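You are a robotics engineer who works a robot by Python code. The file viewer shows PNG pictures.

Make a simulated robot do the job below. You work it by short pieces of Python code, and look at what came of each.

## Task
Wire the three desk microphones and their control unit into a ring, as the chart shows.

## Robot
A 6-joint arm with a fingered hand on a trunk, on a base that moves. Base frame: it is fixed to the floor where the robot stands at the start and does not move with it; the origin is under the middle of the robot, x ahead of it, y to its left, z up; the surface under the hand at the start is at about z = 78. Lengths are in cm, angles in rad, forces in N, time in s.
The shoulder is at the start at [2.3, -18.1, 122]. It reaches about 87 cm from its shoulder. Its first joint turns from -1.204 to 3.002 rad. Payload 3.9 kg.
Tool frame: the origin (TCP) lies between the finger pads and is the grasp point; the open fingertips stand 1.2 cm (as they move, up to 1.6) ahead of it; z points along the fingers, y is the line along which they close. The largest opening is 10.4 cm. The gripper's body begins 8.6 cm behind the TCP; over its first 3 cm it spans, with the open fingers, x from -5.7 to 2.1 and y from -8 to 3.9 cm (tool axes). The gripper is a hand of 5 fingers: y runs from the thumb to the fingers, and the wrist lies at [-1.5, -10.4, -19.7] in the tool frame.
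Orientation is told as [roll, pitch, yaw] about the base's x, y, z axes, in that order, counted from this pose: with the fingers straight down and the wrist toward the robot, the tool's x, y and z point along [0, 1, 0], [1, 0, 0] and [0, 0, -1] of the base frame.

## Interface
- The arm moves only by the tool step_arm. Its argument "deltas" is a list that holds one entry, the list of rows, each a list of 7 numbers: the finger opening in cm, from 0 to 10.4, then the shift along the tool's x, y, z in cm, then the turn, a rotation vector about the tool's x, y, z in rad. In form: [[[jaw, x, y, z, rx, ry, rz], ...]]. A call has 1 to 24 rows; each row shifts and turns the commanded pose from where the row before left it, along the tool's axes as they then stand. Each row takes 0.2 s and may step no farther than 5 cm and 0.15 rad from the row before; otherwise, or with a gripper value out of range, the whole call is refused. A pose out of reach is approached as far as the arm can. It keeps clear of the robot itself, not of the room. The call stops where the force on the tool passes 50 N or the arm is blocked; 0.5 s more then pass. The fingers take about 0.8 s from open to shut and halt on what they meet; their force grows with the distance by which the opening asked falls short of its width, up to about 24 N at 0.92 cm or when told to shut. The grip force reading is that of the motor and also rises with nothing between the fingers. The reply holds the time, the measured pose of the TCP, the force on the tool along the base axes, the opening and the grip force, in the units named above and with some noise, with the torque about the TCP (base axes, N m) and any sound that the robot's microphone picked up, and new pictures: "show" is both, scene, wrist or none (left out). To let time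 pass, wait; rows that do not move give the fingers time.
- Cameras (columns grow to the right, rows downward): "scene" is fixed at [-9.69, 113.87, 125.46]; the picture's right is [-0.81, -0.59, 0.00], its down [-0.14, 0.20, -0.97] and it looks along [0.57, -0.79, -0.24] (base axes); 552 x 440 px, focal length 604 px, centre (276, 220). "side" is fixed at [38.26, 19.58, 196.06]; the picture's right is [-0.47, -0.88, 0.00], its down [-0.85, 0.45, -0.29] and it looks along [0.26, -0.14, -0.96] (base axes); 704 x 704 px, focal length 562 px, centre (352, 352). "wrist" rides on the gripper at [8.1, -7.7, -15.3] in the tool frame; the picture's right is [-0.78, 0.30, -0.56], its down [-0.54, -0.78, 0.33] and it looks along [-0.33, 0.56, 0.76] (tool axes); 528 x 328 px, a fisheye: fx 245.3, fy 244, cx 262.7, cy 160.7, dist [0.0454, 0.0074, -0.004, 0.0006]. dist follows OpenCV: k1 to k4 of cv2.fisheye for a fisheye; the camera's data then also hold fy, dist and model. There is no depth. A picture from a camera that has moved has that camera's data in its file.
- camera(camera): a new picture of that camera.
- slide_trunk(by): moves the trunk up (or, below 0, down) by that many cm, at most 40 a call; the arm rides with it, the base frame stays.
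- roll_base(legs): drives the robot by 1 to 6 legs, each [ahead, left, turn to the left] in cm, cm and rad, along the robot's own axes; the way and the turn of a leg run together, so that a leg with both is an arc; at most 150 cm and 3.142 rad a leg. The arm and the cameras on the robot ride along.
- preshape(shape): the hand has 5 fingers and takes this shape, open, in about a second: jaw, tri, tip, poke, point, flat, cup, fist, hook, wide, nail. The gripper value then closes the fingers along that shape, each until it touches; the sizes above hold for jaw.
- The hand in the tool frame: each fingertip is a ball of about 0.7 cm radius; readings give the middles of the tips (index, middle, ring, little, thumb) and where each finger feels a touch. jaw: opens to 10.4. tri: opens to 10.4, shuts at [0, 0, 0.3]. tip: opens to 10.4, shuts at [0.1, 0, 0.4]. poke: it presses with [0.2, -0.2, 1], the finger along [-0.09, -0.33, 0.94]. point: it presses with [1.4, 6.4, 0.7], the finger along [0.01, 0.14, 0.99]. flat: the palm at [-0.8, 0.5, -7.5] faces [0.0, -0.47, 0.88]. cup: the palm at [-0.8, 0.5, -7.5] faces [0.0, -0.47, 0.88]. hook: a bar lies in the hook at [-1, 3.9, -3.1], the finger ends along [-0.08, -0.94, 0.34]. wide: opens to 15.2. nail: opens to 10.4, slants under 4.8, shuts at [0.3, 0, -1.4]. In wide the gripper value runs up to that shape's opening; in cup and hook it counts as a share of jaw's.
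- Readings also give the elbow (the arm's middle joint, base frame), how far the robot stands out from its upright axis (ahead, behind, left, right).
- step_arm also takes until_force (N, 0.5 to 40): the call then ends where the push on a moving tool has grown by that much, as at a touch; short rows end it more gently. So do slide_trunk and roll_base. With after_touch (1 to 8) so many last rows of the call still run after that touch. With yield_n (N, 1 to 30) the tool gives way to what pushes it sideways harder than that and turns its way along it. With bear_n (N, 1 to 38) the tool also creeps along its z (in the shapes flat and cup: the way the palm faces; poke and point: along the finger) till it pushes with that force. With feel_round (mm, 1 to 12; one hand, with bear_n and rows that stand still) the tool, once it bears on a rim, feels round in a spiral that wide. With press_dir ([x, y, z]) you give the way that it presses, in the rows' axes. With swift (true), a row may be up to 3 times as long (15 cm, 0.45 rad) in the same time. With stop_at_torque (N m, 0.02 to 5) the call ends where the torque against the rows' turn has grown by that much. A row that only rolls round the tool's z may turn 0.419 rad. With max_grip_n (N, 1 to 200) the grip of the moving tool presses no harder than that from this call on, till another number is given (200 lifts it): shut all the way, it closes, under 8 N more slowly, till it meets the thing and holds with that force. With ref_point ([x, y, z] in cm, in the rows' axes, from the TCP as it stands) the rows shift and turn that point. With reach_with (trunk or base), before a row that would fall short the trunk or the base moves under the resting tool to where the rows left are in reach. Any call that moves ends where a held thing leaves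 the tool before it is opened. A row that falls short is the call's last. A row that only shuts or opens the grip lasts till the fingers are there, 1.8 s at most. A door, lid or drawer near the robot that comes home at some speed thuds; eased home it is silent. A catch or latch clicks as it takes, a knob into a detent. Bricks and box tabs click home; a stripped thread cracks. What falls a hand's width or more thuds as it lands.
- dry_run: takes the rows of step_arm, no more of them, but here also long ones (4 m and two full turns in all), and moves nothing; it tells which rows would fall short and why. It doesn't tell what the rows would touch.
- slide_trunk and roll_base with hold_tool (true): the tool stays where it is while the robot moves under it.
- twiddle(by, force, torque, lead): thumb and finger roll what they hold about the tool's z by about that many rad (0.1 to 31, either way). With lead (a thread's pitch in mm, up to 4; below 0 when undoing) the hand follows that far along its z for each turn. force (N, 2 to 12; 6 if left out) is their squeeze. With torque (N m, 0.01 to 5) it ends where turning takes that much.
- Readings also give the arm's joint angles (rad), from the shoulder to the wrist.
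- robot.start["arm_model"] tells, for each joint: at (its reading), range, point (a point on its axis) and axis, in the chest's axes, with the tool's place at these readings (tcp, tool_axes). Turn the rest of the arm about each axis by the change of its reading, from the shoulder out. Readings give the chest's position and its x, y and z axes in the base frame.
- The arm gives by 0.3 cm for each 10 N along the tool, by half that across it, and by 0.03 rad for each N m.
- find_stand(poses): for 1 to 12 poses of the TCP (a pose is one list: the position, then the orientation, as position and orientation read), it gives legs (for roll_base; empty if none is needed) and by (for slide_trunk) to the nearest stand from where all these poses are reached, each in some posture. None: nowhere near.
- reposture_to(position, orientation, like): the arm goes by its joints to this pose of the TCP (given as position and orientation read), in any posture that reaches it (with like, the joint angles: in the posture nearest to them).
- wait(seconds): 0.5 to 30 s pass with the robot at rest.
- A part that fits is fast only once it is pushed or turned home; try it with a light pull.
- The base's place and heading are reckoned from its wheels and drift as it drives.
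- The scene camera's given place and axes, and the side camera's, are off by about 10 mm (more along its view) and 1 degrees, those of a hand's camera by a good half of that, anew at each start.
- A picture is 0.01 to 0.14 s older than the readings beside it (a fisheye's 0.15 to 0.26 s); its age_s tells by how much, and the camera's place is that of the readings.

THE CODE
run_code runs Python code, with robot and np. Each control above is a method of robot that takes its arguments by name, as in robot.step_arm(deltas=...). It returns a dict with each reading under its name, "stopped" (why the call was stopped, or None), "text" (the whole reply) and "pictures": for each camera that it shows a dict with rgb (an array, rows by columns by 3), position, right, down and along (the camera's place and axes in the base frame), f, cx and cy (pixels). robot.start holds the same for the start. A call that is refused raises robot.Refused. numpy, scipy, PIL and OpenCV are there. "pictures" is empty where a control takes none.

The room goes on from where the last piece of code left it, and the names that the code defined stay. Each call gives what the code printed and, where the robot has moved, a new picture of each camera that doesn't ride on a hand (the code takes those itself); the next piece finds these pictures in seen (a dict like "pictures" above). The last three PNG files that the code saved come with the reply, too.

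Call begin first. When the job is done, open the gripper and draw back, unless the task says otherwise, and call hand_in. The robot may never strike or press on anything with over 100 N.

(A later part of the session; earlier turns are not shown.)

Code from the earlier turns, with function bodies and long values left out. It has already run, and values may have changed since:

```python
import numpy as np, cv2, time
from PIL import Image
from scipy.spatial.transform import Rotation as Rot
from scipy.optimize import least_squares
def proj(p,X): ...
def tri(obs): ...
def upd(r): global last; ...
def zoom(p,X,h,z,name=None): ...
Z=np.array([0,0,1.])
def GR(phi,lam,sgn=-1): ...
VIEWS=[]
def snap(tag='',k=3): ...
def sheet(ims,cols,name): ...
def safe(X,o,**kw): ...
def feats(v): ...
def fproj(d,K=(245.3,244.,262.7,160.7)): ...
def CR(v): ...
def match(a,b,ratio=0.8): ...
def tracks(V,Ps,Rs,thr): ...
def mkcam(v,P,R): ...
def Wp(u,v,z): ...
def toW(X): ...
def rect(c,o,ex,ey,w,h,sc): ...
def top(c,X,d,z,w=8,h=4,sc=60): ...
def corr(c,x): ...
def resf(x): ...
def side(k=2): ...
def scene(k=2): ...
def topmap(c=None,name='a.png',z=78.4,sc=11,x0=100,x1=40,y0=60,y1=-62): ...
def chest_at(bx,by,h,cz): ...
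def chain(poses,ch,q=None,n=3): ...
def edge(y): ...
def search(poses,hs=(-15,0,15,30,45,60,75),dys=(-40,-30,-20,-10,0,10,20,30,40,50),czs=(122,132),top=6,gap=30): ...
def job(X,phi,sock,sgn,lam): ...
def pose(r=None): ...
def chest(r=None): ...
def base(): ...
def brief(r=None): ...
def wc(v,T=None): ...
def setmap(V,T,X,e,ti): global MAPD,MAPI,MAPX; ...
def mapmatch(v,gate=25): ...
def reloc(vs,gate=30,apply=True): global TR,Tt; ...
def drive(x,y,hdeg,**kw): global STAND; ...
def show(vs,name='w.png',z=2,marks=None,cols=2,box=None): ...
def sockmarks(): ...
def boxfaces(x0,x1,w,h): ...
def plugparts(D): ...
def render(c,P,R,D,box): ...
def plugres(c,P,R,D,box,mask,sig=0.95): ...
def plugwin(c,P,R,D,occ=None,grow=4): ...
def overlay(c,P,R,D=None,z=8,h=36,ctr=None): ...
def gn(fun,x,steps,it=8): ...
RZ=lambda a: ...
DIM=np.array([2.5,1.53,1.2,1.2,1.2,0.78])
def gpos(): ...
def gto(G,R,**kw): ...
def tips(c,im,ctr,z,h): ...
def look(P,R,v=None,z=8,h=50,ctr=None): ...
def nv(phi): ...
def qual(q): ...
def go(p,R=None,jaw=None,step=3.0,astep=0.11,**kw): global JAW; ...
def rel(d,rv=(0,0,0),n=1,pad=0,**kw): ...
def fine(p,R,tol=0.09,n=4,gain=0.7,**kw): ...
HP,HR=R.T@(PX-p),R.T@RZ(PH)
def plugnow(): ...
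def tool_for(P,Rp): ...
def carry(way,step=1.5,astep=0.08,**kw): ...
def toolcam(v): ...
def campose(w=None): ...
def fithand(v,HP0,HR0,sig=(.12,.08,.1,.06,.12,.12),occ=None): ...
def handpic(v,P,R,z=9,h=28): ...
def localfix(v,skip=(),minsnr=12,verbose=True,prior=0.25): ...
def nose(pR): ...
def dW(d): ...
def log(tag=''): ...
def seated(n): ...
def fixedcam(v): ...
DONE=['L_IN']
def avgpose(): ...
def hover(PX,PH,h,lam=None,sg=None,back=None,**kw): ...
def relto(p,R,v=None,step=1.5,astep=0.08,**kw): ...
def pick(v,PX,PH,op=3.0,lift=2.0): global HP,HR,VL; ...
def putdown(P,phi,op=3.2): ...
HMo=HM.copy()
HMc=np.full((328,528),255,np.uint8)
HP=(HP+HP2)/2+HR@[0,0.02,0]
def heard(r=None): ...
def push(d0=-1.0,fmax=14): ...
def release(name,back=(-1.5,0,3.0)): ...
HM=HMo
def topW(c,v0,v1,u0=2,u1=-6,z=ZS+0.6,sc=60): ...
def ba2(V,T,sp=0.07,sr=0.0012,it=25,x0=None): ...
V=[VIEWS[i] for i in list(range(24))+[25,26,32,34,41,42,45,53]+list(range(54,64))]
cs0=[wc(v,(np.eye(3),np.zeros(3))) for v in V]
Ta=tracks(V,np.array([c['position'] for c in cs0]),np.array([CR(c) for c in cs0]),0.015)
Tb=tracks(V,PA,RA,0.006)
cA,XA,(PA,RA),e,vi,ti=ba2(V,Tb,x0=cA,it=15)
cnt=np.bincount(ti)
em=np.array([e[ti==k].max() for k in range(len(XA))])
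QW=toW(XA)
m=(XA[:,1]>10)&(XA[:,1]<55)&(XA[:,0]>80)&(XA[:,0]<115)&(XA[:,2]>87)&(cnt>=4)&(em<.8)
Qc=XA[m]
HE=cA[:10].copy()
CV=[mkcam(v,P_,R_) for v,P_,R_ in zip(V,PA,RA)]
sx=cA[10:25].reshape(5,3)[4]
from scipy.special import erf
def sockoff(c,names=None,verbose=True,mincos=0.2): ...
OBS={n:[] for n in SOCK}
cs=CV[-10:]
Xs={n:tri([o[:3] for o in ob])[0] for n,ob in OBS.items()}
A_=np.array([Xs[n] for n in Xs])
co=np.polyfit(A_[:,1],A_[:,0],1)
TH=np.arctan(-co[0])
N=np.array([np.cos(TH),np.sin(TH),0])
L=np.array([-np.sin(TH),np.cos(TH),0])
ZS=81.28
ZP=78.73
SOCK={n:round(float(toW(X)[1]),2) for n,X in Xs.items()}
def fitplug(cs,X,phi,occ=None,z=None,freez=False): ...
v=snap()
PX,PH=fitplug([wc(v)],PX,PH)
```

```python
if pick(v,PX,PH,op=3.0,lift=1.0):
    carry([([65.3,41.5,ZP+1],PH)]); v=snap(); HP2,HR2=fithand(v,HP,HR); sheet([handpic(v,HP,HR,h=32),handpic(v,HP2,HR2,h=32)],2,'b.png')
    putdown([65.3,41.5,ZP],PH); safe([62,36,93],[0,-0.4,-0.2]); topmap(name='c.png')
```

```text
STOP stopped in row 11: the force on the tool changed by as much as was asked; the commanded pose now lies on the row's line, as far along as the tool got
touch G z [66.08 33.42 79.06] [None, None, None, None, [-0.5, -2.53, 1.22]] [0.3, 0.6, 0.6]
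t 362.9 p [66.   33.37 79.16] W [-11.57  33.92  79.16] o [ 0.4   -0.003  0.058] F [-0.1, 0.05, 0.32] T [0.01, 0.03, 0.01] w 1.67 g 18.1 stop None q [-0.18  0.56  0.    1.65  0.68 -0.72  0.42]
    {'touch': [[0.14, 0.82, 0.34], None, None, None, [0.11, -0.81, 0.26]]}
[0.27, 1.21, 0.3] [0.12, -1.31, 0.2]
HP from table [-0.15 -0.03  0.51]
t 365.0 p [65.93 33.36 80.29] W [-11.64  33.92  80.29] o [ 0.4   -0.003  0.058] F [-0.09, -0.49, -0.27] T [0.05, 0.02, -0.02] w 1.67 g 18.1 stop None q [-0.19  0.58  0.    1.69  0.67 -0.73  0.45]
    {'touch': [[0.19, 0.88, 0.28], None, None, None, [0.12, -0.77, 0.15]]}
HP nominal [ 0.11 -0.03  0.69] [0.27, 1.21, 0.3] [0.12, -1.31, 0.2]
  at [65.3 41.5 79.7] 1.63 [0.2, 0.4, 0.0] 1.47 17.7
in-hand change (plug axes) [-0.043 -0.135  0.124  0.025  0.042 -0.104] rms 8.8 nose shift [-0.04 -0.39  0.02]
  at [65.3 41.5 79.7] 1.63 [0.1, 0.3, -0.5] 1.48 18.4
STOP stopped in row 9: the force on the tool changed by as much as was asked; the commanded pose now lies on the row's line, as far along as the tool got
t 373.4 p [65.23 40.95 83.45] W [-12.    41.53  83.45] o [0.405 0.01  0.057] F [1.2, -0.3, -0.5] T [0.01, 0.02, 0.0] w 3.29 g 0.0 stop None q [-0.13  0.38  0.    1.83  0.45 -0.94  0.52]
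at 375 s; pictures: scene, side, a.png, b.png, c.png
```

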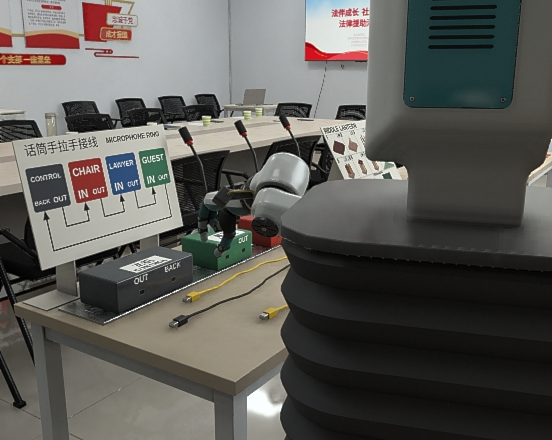

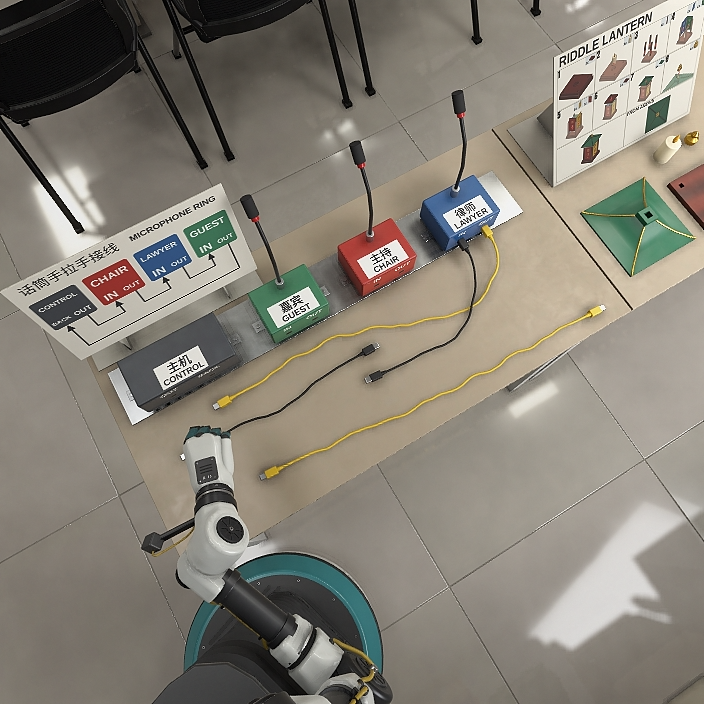

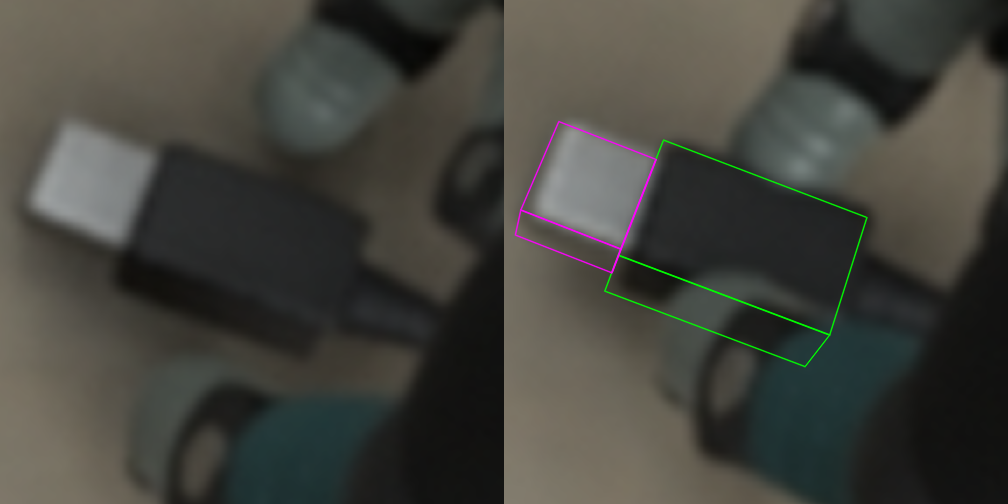

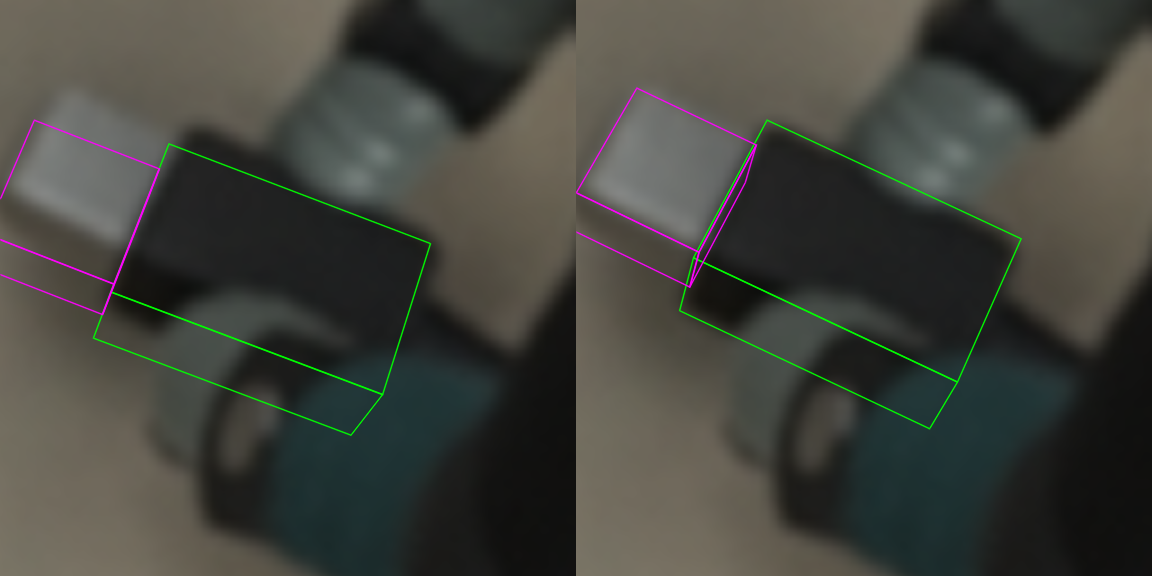

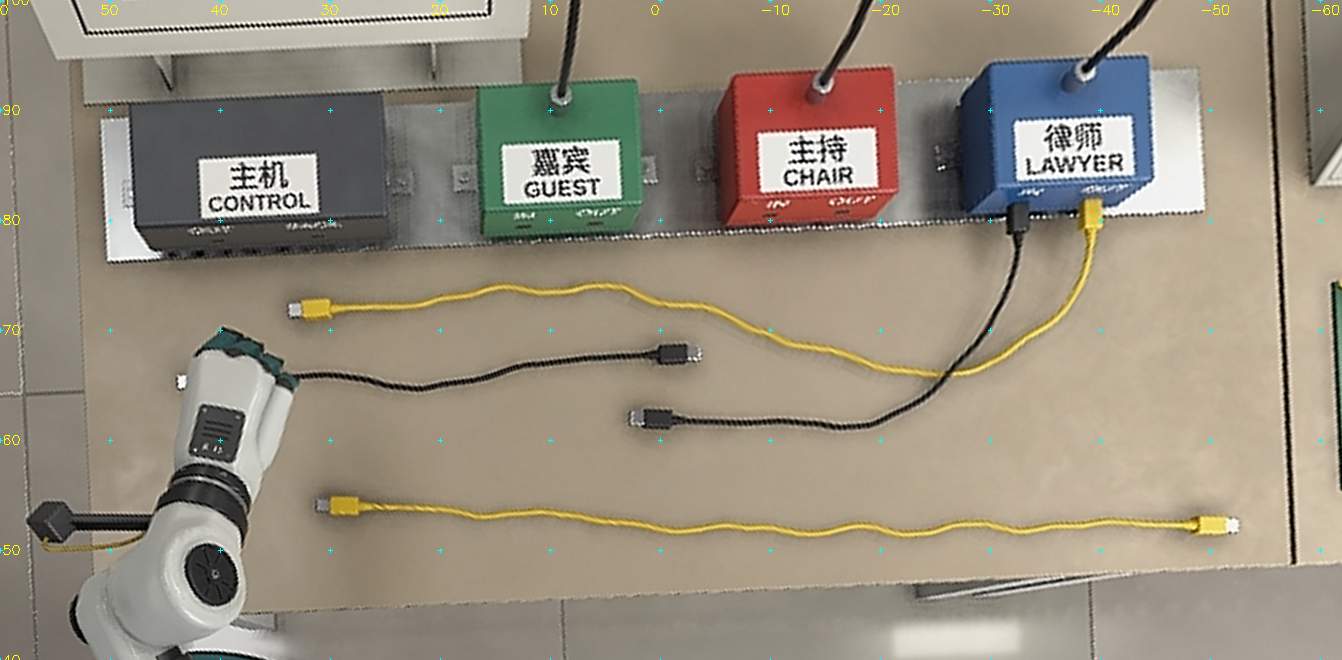

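```python
drive(14.7,27.5,20)
safe([66,2,92],[0,-0.4,-0.3]); v=snap(); reloc([v]); sockoff(wc(v)); print(base())
PX,PH=np.array([67.8,-1.2,ZP]),-1.55; LAM=0.5; SG=-1
print(hover(PX,PH,4.5)); v=snap(); brief(); PX,PH=fitplug([wc(v)],PX,PH)
Image.fromarray(look(PX,RZ(PH))).save('a.png')
```

```text
base [14.325 27.949  0.35 ]
t 378.1 p [62.08 10.2  92.77] W [-16.51  10.95  92.77] o [ 0.003 -0.408 -0.212] F [0.1, -0.6, -0.2] T [-0.02, 0.01, -0.01] w 3.29 g 0.1 stop None q [-0.31  0.09  0.    2.1  -0.58 -0.93  0.77]
reloc n [130] near [4] med 0.04 d [-0.104 -0.122  0.005] [-0.2 -0.3 -3. ]
    G_IN dv -0.154 dz -0.009 snr 35 dist 32 cos 0.72
    G_OUT dv -0.162 dz -0.010 snr 33 dist 33 cos 0.69
[14.335 27.973  0.347]
True
t 382.3 p [67.79 -0.92 83.68] W [-11.31  -0.42  83.68] o [-0.501  0.005  0.022] F [0.35, 0.28, -0.28] T [-0.01, 0.03, -0.01] w 3.29 g 0.1 stop None q [-0.04  0.33  0.    1.62 -0.35 -1.13  0.32]
plug [67.89  -1.286 -1.557 78.73 ] rms 7.9
at 382 s; pictures: scene, side, a.png
```

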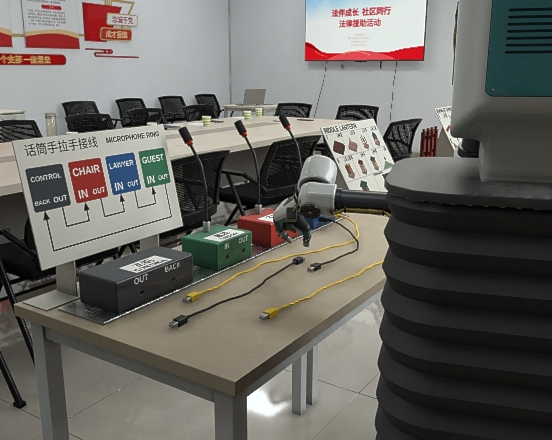

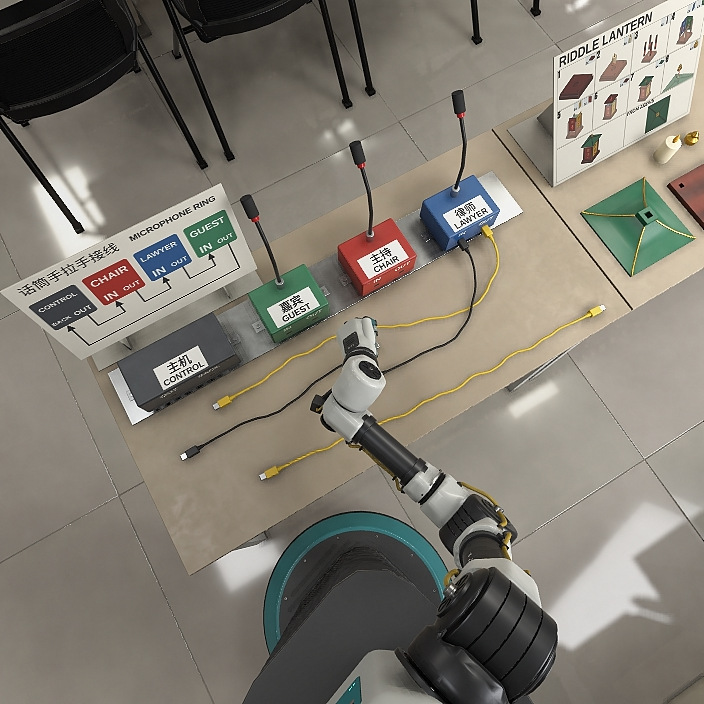

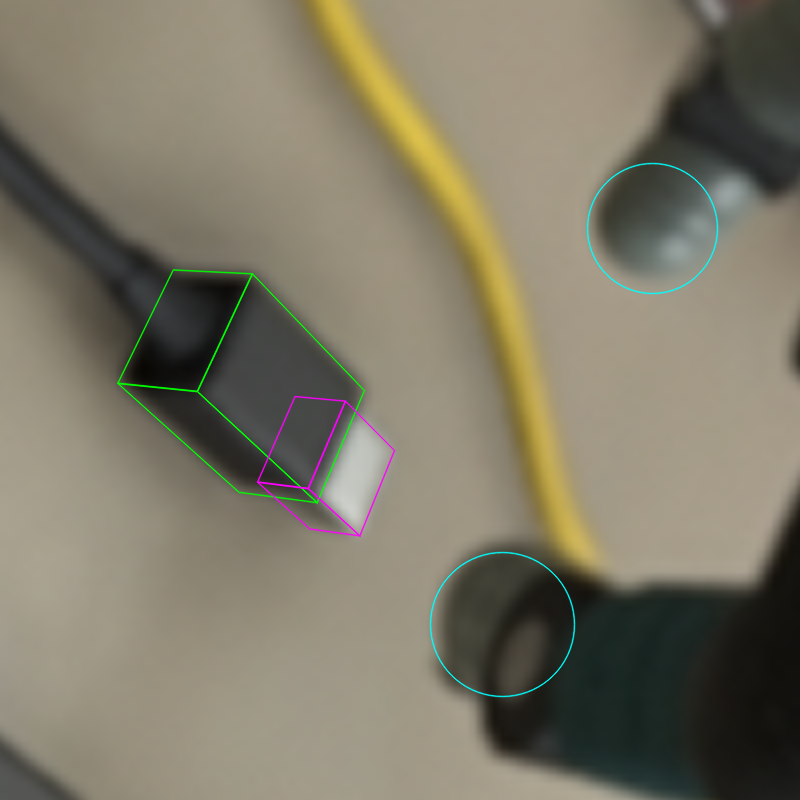

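```python
def localfix(v,skip=None,verbose=True,prior=0.2):
    skip=DONE if skip is None else skip
    c=wc(v); so={n:o for n,o in sockoff(c,[k for k in SOCK if k not in skip],verbose=False).items() if o[2]>(6 if n[0]=='K' else 14)} if len(skip)<8 else {}
    obs=[(Wp(0,SOCK[n],ZS),proj(c,Wp(0,SOCK[n]+o[0],ZS+o[1]))) for n,o in so.items()]
    def cc(x):
        R=Rot.from_rotvec(x[3:]).as_matrix()@CR(c); return mkcam(v,c['position']+x[:3],R)
    f=least_squares(lambda x:np.concatenate([(proj(cc(x),X)-uv)/0.25 for X,uv in obs]+[x[:3]/prior,x[3:]/0.002]),np.zeros(6))
    if verbose: print('localfix',{n:np.round(o,2).tolist() for n,o in so.items()},'-> du,dv,dz',np.array([f.x[:3]@N,f.x[:3]@L,f.x[2]]).round(2),(f.x[3:]*1e3).round(1))
    c2=cc(f.x); tc=toolcam(v); R=CR(c2)@CR(tc).T; return c2['position']-R@tc['position'],R
def lineup_m(sock,off=(0,3.4,1.2)):
    global HM,HP
    HM=HMc; off=np.array(off,float)
    rel(dW(off),n=3); v2=snap(); pr2=localfix(v2)
    rel(dW(-off),n=3); v=snap(); pr=localfix(v); HP2,HR2=fithand(v,HP,HR)
    a_,b_=nose(pr2)-off,nose(pr); print(a_,b_)
    rel(dW(np.array([-1.0,SOCK[sock],ZS])-(a_+b_)/2),n=4); upd(robot.wait(seconds=1)); v=snap(); brief(); print(nose(localfix(v))); HP2,HR2=fithand(v,HP,HR)
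    sheet([handpic(v,HP,HR),handpic(v,HP2,HR2)],2,'b.png'); show([v2,v],'w.png',z=1.5,marks=sockmarks()); HM=HMo
if pick(v,PX,PH,op=3.0,lift=2.5):
    if carry([([69,0.5,82],-1.2),([70.5,3.5,82],-0.6),(Wp(-7.5,SOCK['G_OUT'],ZS),TH)]): lineup_m('G_OUT')
```

```text
STOP stopped in row 11: the force on the tool changed by as much as was asked; the commanded pose now lies on the row's line, as far along as the tool got
touch G z [67.84 -1.44 78.99] None [-0.9, -0.7, 0.0]
t 392.9 p [67.83 -1.2  79.2 ] W [-11.28  -0.7   79.2 ] o [-0.501 -0.002  0.017] F [0.04, 0.84, 1.36] T [0.02, 0.01, 0.01] w 1.38 g 8.3 stop None q [-0.02  0.3   0.    1.46 -0.42 -0.98  0.4 ]
    {'touch': [[0.13, 0.89, 0.34], None, None, None, [0.01, -0.79, 0.17]]}
[0.05, 1.35, 0.35] [-0.08, -1.33, 0.16]
HP from table [0.2  0.07 0.54]
t 395.2 p [67.82 -1.2  81.63] W [-11.3   -0.7   81.63] o [-0.501 -0.002  0.017] F [0.04, 0.11, -0.34] T [0.04, -0.01, -0.01] w 1.37 g 7.8 stop None q [-0.03  0.32  0.    1.55 -0.38 -1.06  0.36]
    {'touch': [[-0.01, 0.81, 0.41], None, None, None, [0.03, -0.81, 0.28]]}
HP nominal [-0.01 -0.03  0.69] [0.05, 1.35, 0.35] [-0.08, -1.33, 0.16]
  at [69.   0.5 82. ] -1.2 [-0.3, -0.4, -0.9] 1.36 8.0
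  at [70.5  3.5 82. ] -0.6 [0.6, 0.3, -0.5] 1.63 7.8
  at [71.3  5.8 81.3] 0.04 [0.3, -0.3, -0.5] 1.69 8.1
localfix {'G_OUT': [-0.15, -0.09, 26.82], 'K_BACK': [0.04, -0.1, 22.6]} -> du,dv,dz [0.14 0.17 0.01] [ 0.2 -0.2 -0.2]
localfix {'K_BACK': [-0.01, -0.04, 26.35]} -> du,dv,dz [-0.    0.01  0.03] [ 0.1 -0.1  0. ]
in-hand change (plug axes) [ 0.022  0.311 -0.157  0.015 -0.055  0.009] rms 9.1 nose shift [ 0.02  0.33 -0.02]
[-5.008  6.195 81.186] [-5.227  6.136 81.17 ]
t 408.6 p [74.99  6.06 81.83] W [-3.81  6.24 81.83] o [-0.503 -0.001  1.615] F [0.02, 0.26, -0.34] T [-0.01, 0.0, 0.01] w 1.56 g 8.9 stop None q [ 0.21  0.62  0.    1.31  1.26 -1.08 -1.76]
    {'touch': [[0.07, 0.79, 0.38], None, None, None, [-0.05, -0.76, 0.37]]}
localfix {'K_BACK': [0.05, -0.04, 23.9]} -> du,dv,dz [ 0.02 -0.    0.02] [ 0.1 -0.1 -0.1]
[-1.044  6.142 81.358]
in-hand change (plug axes) [-0.006  0.21  -0.096 -0.077 -0.093 -0.017] rms 5.1 nose shift [-0.01  0.17  0.13]
at 409 s; pictures: scene, side, a.png, b.png, w.png
```

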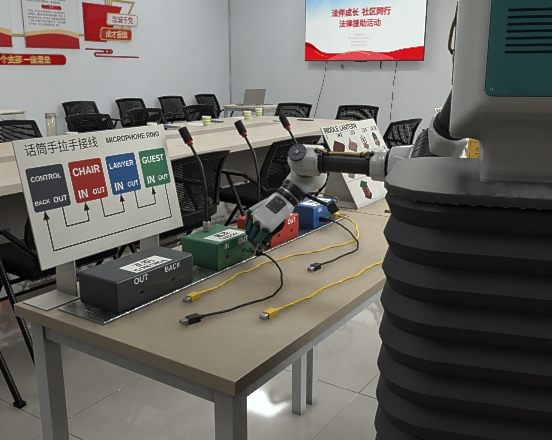

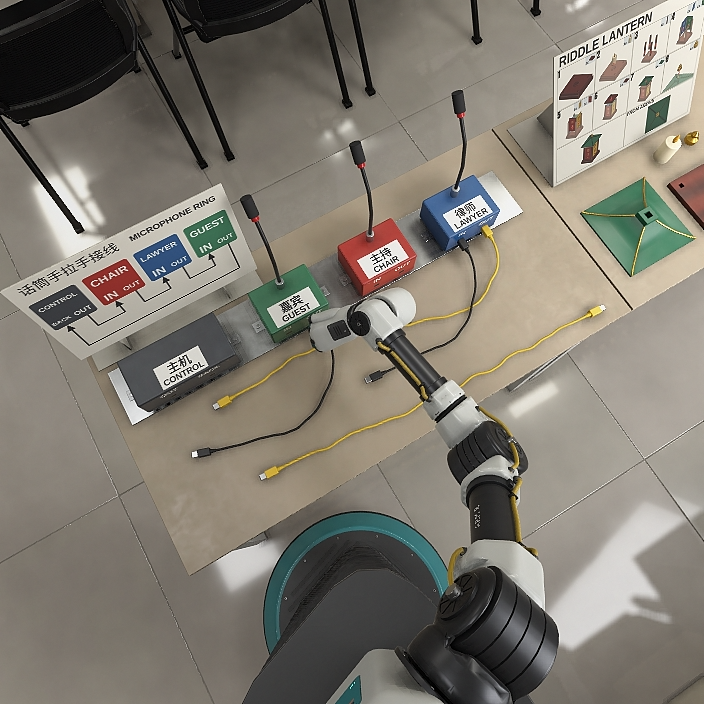

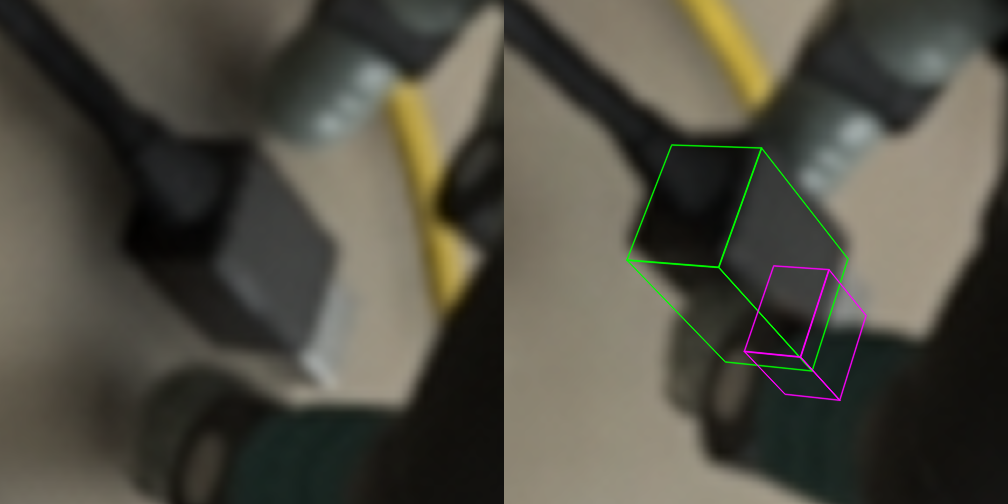

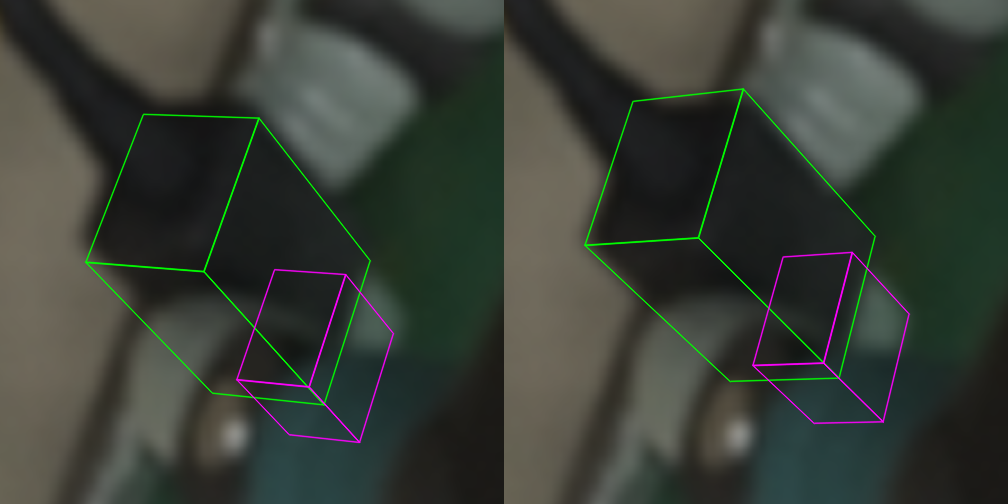

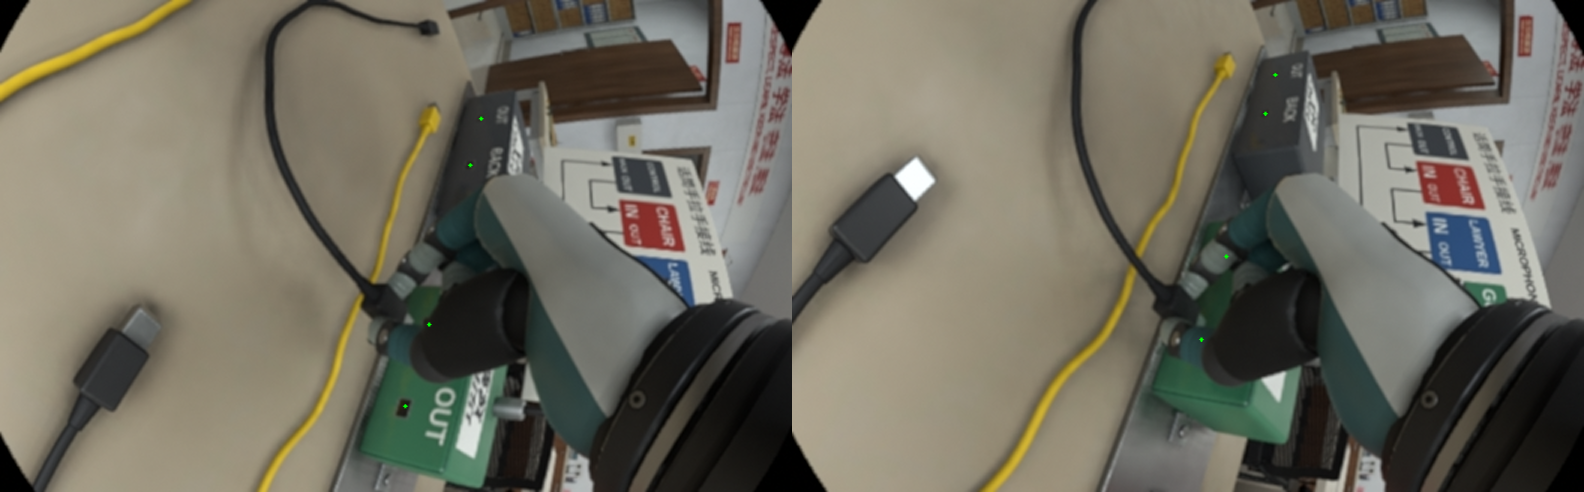

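```python
rel(dW([0,-0.16,-0.16]))
if push(): release('G_OUT')
```

```text
near nose [-0.16  5.96 81.24] F [-0.4  0.1  0.2] T [0.01, -0.01, 0.01] g 7.9 w 1.56 tips [0.03, 1.17, 0.33] [0.05, -1.33, 0.17]  touch [0, 4]
0 nose [-0.02  5.88 81.13] F [-0.1  0.2 -0.1] T [-0.02, 0.0, -0.01] g 7.8 w 1.56 tips [0.03, 1.17, 0.33] [0.05, -1.33, 0.17]  touch [0, 4]
1 nose [ 0.13  5.77 81.23] F [-0.3 -0.1 -0.3] T [-0.01, -0.02, 0.01] g 7.8 w 1.56 tips [0.03, 1.17, 0.33] [0.05, -1.33, 0.17]  touch [0, 4]
2 nose [ 0.15  5.82 81.23] F [-2.4 -0.4 -0.3] T [0.01, -0.02, 0.0] g 17.7 w 1.27 tips [0.08, 1.22, 0.39] [0.08, -1.31, 0.3]  touch [0, 4]
3 nose [ 0.46  5.93 81.16] F [-1.7  1.  -0.5] T [-0.03, 0.04, 0.05] g 9.0 w 1.28 tips [0.17, 1.27, 0.47] [0.08, -1.31, 0.3]  touch [0, 4]
4 nose [ 0.6   5.85 81.12] F [-1.8  0.8 -0.2] T [0.01, -0.01, 0.0] g 8.2 w 1.27 tips [0.19, 1.23, 0.42] [0.08, -1.31, 0.3]  touch [0, 4]
5 nose [ 0.63  5.81 81.18] F [-1.5  0.2 -0. ] T [0.03, -0.01, -0.06] g 18.2 w 1.24 tips [0.52, 1.03, 0.42] [0.03, -1.35, 0.29]  touch [0, 4]
6 nose [ 0.74  5.83 81.19] F [-0.4 -2.8  0.5] T [0.03, -0.03, -0.06] g 17.7 w 1.18 tips [0.7, 1.05, 0.41] [0.21, -1.34, 0.34]  touch [0, 4]
7 nose [ 0.89  6.18 81.24] F [-2.3  0.4  0.2] T [-0.05, 0.05, 0.08] g 18.3 w 1.33 tips [0.05, 1.17, 0.37] [0.3, -1.34, 0.34]  touch [0, 4]
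8 nose [ 0.99  6.07 81.17] F [-4.9  2.7  0.4] T [-0.02, 0.02, 0.05] g 18.2 w 1.26 tips [0.12, 1.31, 0.35] [0.4, -1.18, 0.17]  touch [0, 4]
9 nose [ 0.98  6.07 81.15] F [-6.9  2.3  0.1] T [-0.03, -0.02, 0.04] g 17.7 w 1.27 tips [0.12, 1.31, 0.35] [0.28, -1.23, 0.23]  touch [0, 4]
10 nose [ 0.95  6.09 81.07] F [-7.9  1.   0.4] T [-0.03, 0.02, -0.01] g 17.7 w 1.27 tips [0.12, 1.31, 0.35] [0.17, -1.25, 0.2]  touch [0, 4]
11 nose [ 1.13  6.09 81.09] F [-8.3  1.1 -0. ] T [-0.02, 0.04, -0.01] g 17.4 w 1.34 tips [0.09, 1.21, 0.29] [0.17, -1.25, 0.2]  touch [0, 4]
12 nose [ 1.17  6.13 81.1 ] F [-10.1   1.3   0.8] T [0.0, 0.03, 0.02] g 18.5 w 1.35 tips [0.09, 1.21, 0.29] [0.17, -1.25, 0.2]  touch [0, 4]
13 nose [ 1.2   6.09 81.11] F [-10.9   1.3   1. ] T [0.02, 0.03, -0.01] g 18.3 w 1.35 tips [0.09, 1.21, 0.29] [0.08, -1.18, 0.19]  touch [0, 4]
14 nose [ 1.49  5.96 81.13] F [-9.4  0.4  0.2] T [-0.05, 0.05, 0.0] g 17.5 w 1.35 tips [0.09, 1.21, 0.29] [0.08, -1.18, 0.19] ['heard: snap'] touch [0, 4]
HEARD ['heard: snap'] depth 1.47
home nose [ 1.63  5.88 81.12] F [-9.8  0.2  0.9] T [-0.01, 0.02, -0.01] g 18.3 w 1.4 tips [0.09, 1.21, 0.29] [0.08, -1.16, 0.16]  touch [0, 4]
ease nose [ 1.54  5.98 81.06] F [-5.1 -0.7 -0.2] T [0.0, 0.0, -0.04] g 17.9 w 1.4 tips [0.09, 1.21, 0.29] [-0.01, -1.35, 0.27]  touch [0, 4]
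ease nose [ 1.41  5.87 81.08] F [-1.3 -0.4 -1.2] T [0.01, 0.05, -0.04] g 17.9 w 1.36 tips [0.09, 1.21, 0.29] [-0.12, -1.32, 0.22]  touch [0, 4]
ease nose [ 1.49  5.85 81.06] F [ 0.1 -0.6 -1.2] T [0.0, 0.05, -0.02] g 17.5 w 1.36 tips [0.09, 1.21, 0.29] [-0.12, -1.32, 0.22]  touch [0, 4]
ease nose [ 1.46  5.84 81.07] F [ 3.3 -0.6 -2.3] T [0.03, 0.03, -0.02] g 18.0 w 1.35 tips [0.09, 1.21, 0.29] [-0.12, -1.32, 0.22]  touch [0, 4]
rest nose [ 1.48  5.86 81.09] F [ 2.6 -0.6 -2.2] T [-0.02, 0.0, -0.05] g 17.9 w 1.35 tips [0.09, 1.21, 0.29] [-0.12, -1.32, 0.22]  touch [0, 4]
open nose [ 1.38  5.93 81.12] F [ 0.8 -0.1 -0.5] T [0.01, -0.02, 0.0] g 0.0 w 3.48 tips [0.03, 2.33, 0.37] [-0.01, -2.41, 0.33]  touch []
t 437.1 p [76.02  5.81 84.85] W [-2.78  5.94 84.85] o [-0.499  0.001  1.621] F [-0.09, 0.23, -0.02] T [0.04, 0.01, -0.01] w 3.48 g 0.1 stop None q [ 0.24  0.66  0.    1.35  1.26 -1.13 -1.7 ]
localfix {'K_BACK': [-0.36, 0.09, 29.46]} -> du,dv,dz [-0.12  0.07  0.02] [0.2 0.1 0.5]
at 437 s; pictures: scene, side, a.png
```

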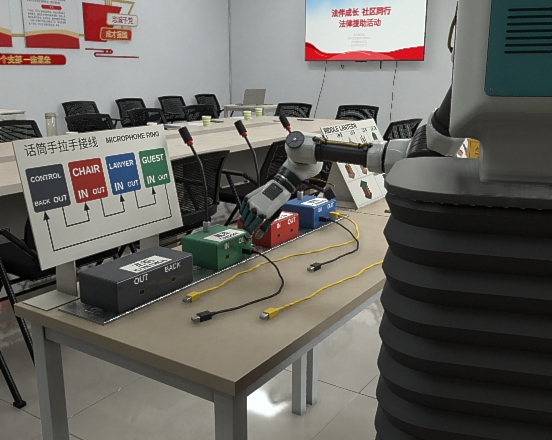

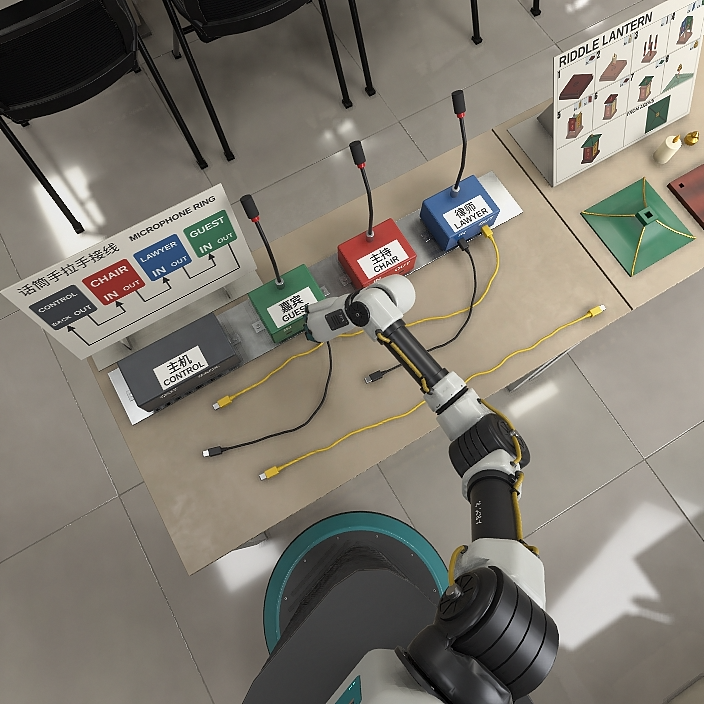

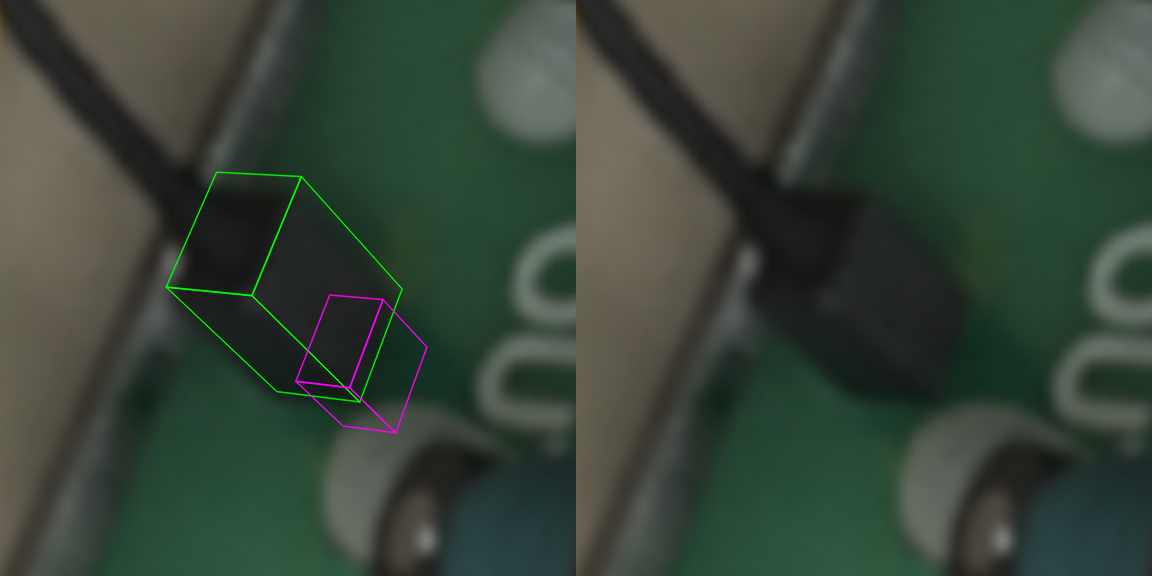

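```python
rel(dW([-5,0,5]),n=4); safe([66,4,92],GR(-0.8,0.3)); safe([64,8,93],[0,-0.4,-0.2]); topmap(name='c.png')
drive(15.4,14,20)
safe([66,-18,92],[0,-0.4,-0.3]); v=snap(); reloc([v]); sockoff(wc(v),['G_IN','C_IN','C_OUT']); print(base())
PX,PH=np.array([62,0.3,ZP]),1.55; LAM=0.45; SG=1
gto(PX+[0,-4,9],GR(PH,LAM,SG)); print(hover(PX,PH,4.5,back=2.5)); v=snap(); brief(); PX,PH=fitplug([wc(v)],PX,PH)
Image.fromarray(look(PX,RZ(PH))).save('a.png')
```

```text
base [15.08  13.889  0.347]
t 445.6 p [65.19 -6.1  92.88] W [-14.14  -5.47  92.88] o [ 0.003 -0.399 -0.202] F [-0.1, -0.1, -0.1] T [0.04, -0.01, 0.01] w 3.48 g 0.0 stop None q [-0.29  0.23  0.    2.07 -0.48 -0.96  0.83]
reloc n [150] near [17] med 0.06 d [-0.136  0.182  0.063] [0.2 0.3 3.1]
    C_IN dv -0.003 dz -0.053 snr 48 dist 33 cos 0.73
    C_OUT dv -0.018 dz -0.044 snr 53 dist 34 cos 0.70
[14.829 13.943  0.35 ]
True
t 450.6 p [61.73 -2.17 83.34] W [-17.42  -1.39  83.34] o [ 0.449  0.    -0.023] F [0.13, 0.3, 0.38] T [0.0, 0.01, 0.0] w 3.48 g 0.1 stop None q [-0.35  0.51  0.    1.94  0.44 -0.78  0.72]
plug [61.72   0.408  1.536 78.73 ] rms 5.7
at 451 s; pictures: scene, side, c.png, a.png
```

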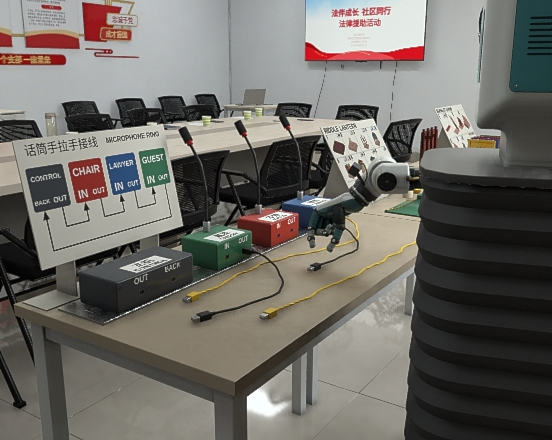

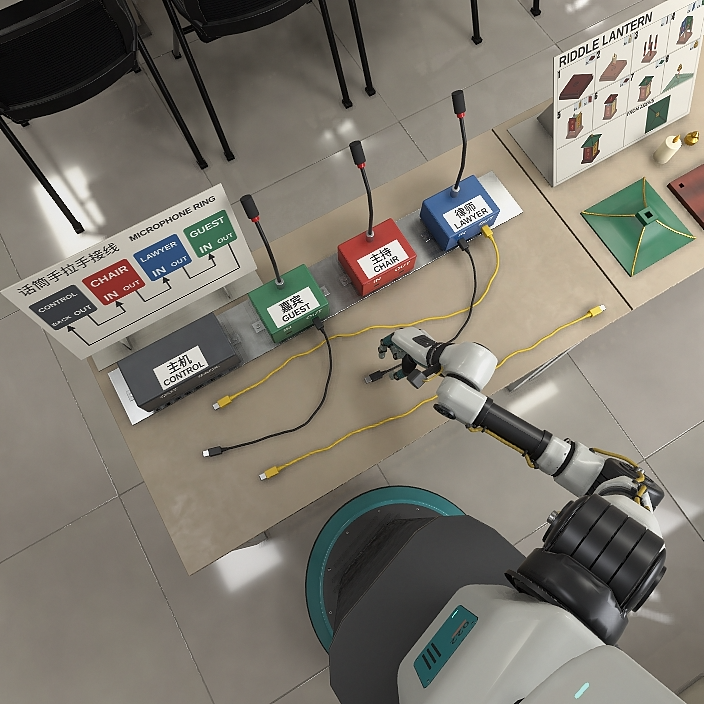

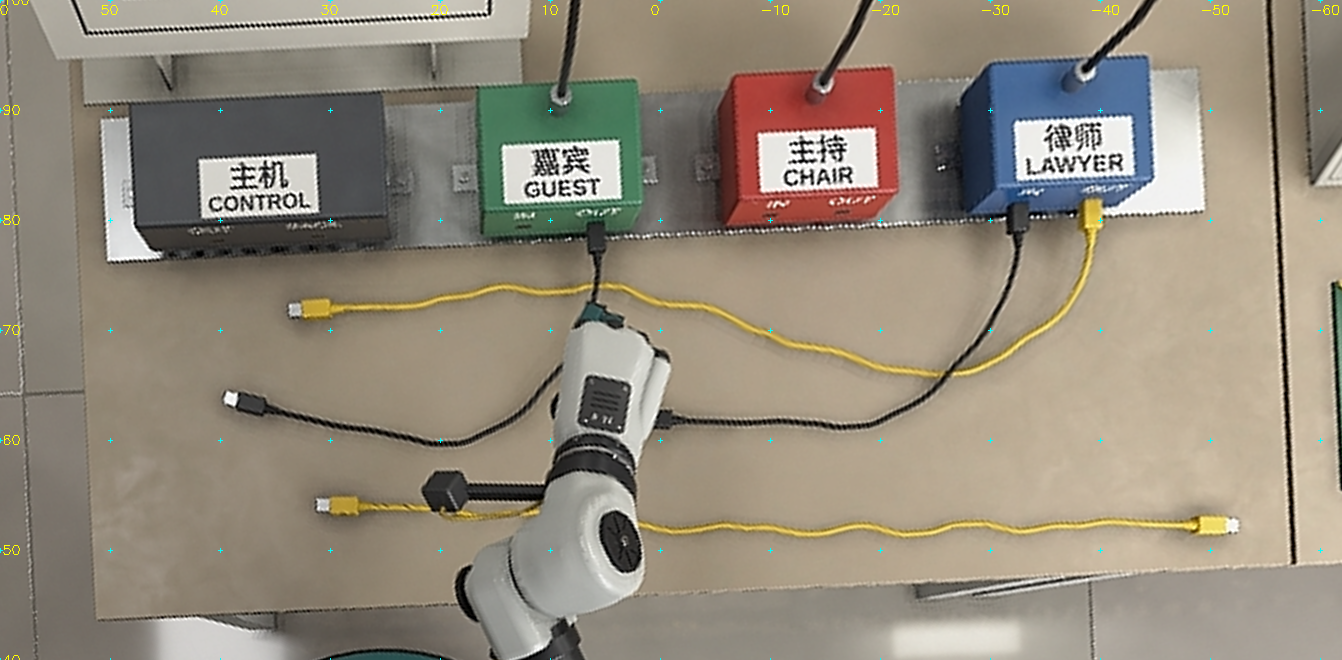

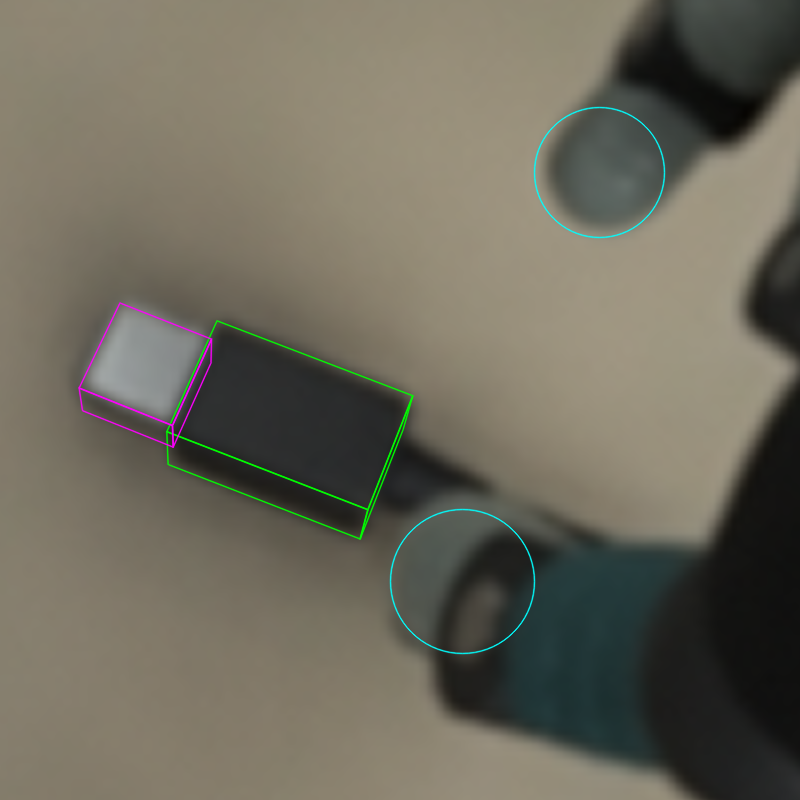

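```python
if pick(v,PX,PH,op=3.0,lift=2.5):
    HP1,HR1=fithand(VL,HP,HR)
    ok=carry([([65,-1.5,82],1.3),([68.5,-5.5,82],0.95),([71,-10,82],0.55),([72,-14,81.7],0.2),(Wp(-7.5,SOCK['C_OUT'],ZS),TH)])
    upd(robot.wait(seconds=1)); HM=HMc; v=snap(); brief(); HP2,HR2=fithand(v,HP,HR); print(nose(localfix(v)))
    sheet([handpic(VL,HP,HR,h=36,z=7),handpic(VL,HP1,HR1,h=36,z=7),handpic(v,HP,HR,h=36,z=7),handpic(v,HP2,HR2,h=36,z=7)],2,'a.png'); show([v],marks=sockmarks())
    sc_=scene(4); sheet([overlay(sc_,*plugnow(),z=12,h=25),zoom(sc_,plugnow()[0],25,12)],2,'b.png')
```

```text
STOP stopped in row 11: the force on the tool changed by as much as was asked; the commanded pose now lies on the row's line, as far along as the tool got
touch G z [61.69  0.2  79.06] [None, None, None, None, [-0.62, -2.54, 1.22]] [0.3, 0.5, 0.9]
t 460.6 p [61.65  0.06 79.3 ] W [-17.4    0.84  79.3 ] o [ 0.452 -0.001 -0.032] F [-0.09, 0.18, -0.21] T [0.01, 0.02, 0.02] w 1.66 g 17.8 stop None q [-0.29  0.35  0.    1.82  0.39 -0.75  0.59]
    {'touch': [[0.1, 0.82, 0.27], None, None, None, [0.0, -0.86, 0.2]]}
[0.05, 1.18, 0.29] [0.07, -1.32, 0.15]
HP from table [0.07 0.04 0.69]
t 462.9 p [61.71  0.06 81.75] W [-17.34   0.84  81.75] o [ 0.452 -0.001 -0.032] F [-0.16, 0.31, -0.01] T [0.04, 0.03, -0.01] w 1.66 g 17.8 stop None q [-0.3   0.38  0.    1.9   0.38 -0.8   0.65]
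    {'touch': [[0.2, 0.75, 0.29], None, None, None, [0.05, -0.82, 0.19]]}
HP nominal [ 0.09 -0.03  0.69] [0.05, 1.18, 0.29] [0.07, -1.32, 0.15]
in-hand change (plug axes) [-0.191  0.013  0.359 -0.075  0.085 -0.013] rms 8.7 nose shift [-0.19 -0.02  0.15]
  at [65.  -1.5 82. ] 1.3 [-0.4, 0.3, 0.3] 1.66 17.8
  at [68.5 -5.5 82. ] 0.95 [-0.5, 0.2, -0.7] 1.68 18.0
  at [ 71 -10  82] 0.55 [0.2, -0.5, 0.2] 1.68 18.7
  at [ 72.  -14.   81.7] 0.2 [-0.7, 0.2, -0.6] 1.68 18.5
  at [ 72.3 -16.1  81.3] 0.04 [-0.4, -0.4, -0.4] 1.68 18.0
t 470.7 p [ 72.05 -16.08  81.91] W [ -7.73 -15.75  81.91] o [ 0.45   0.006 -1.521] F [0.21, 0.44, -0.15] T [-0.01, -0.02, -0.04] w 1.68 g 18.0 stop None q [ 0.08  0.29  0.    1.39 -0.47 -1.31  2.11]
    {'touch': [[0.17, 0.83, 0.36], None, None, None, [0.11, -0.75, 0.22]]}
in-hand change (plug axes) [-0.191 -0.232 -0.169  0.023  0.136 -0.054] rms 12.2 nose shift [-0.19 -0.36 -0.5 ]
localfix {'C_IN': [0.08, -0.4, 25.2], 'C_OUT': [-0.04, -0.36, 33.52]} -> du,dv,dz [ 0.13 -0.1   0.02] [-0.1 -0.3 -0.3]
[ -4.789 -15.761  81.269]
at 471 s; pictures: scene, side, a.png, w.png, b.png
```

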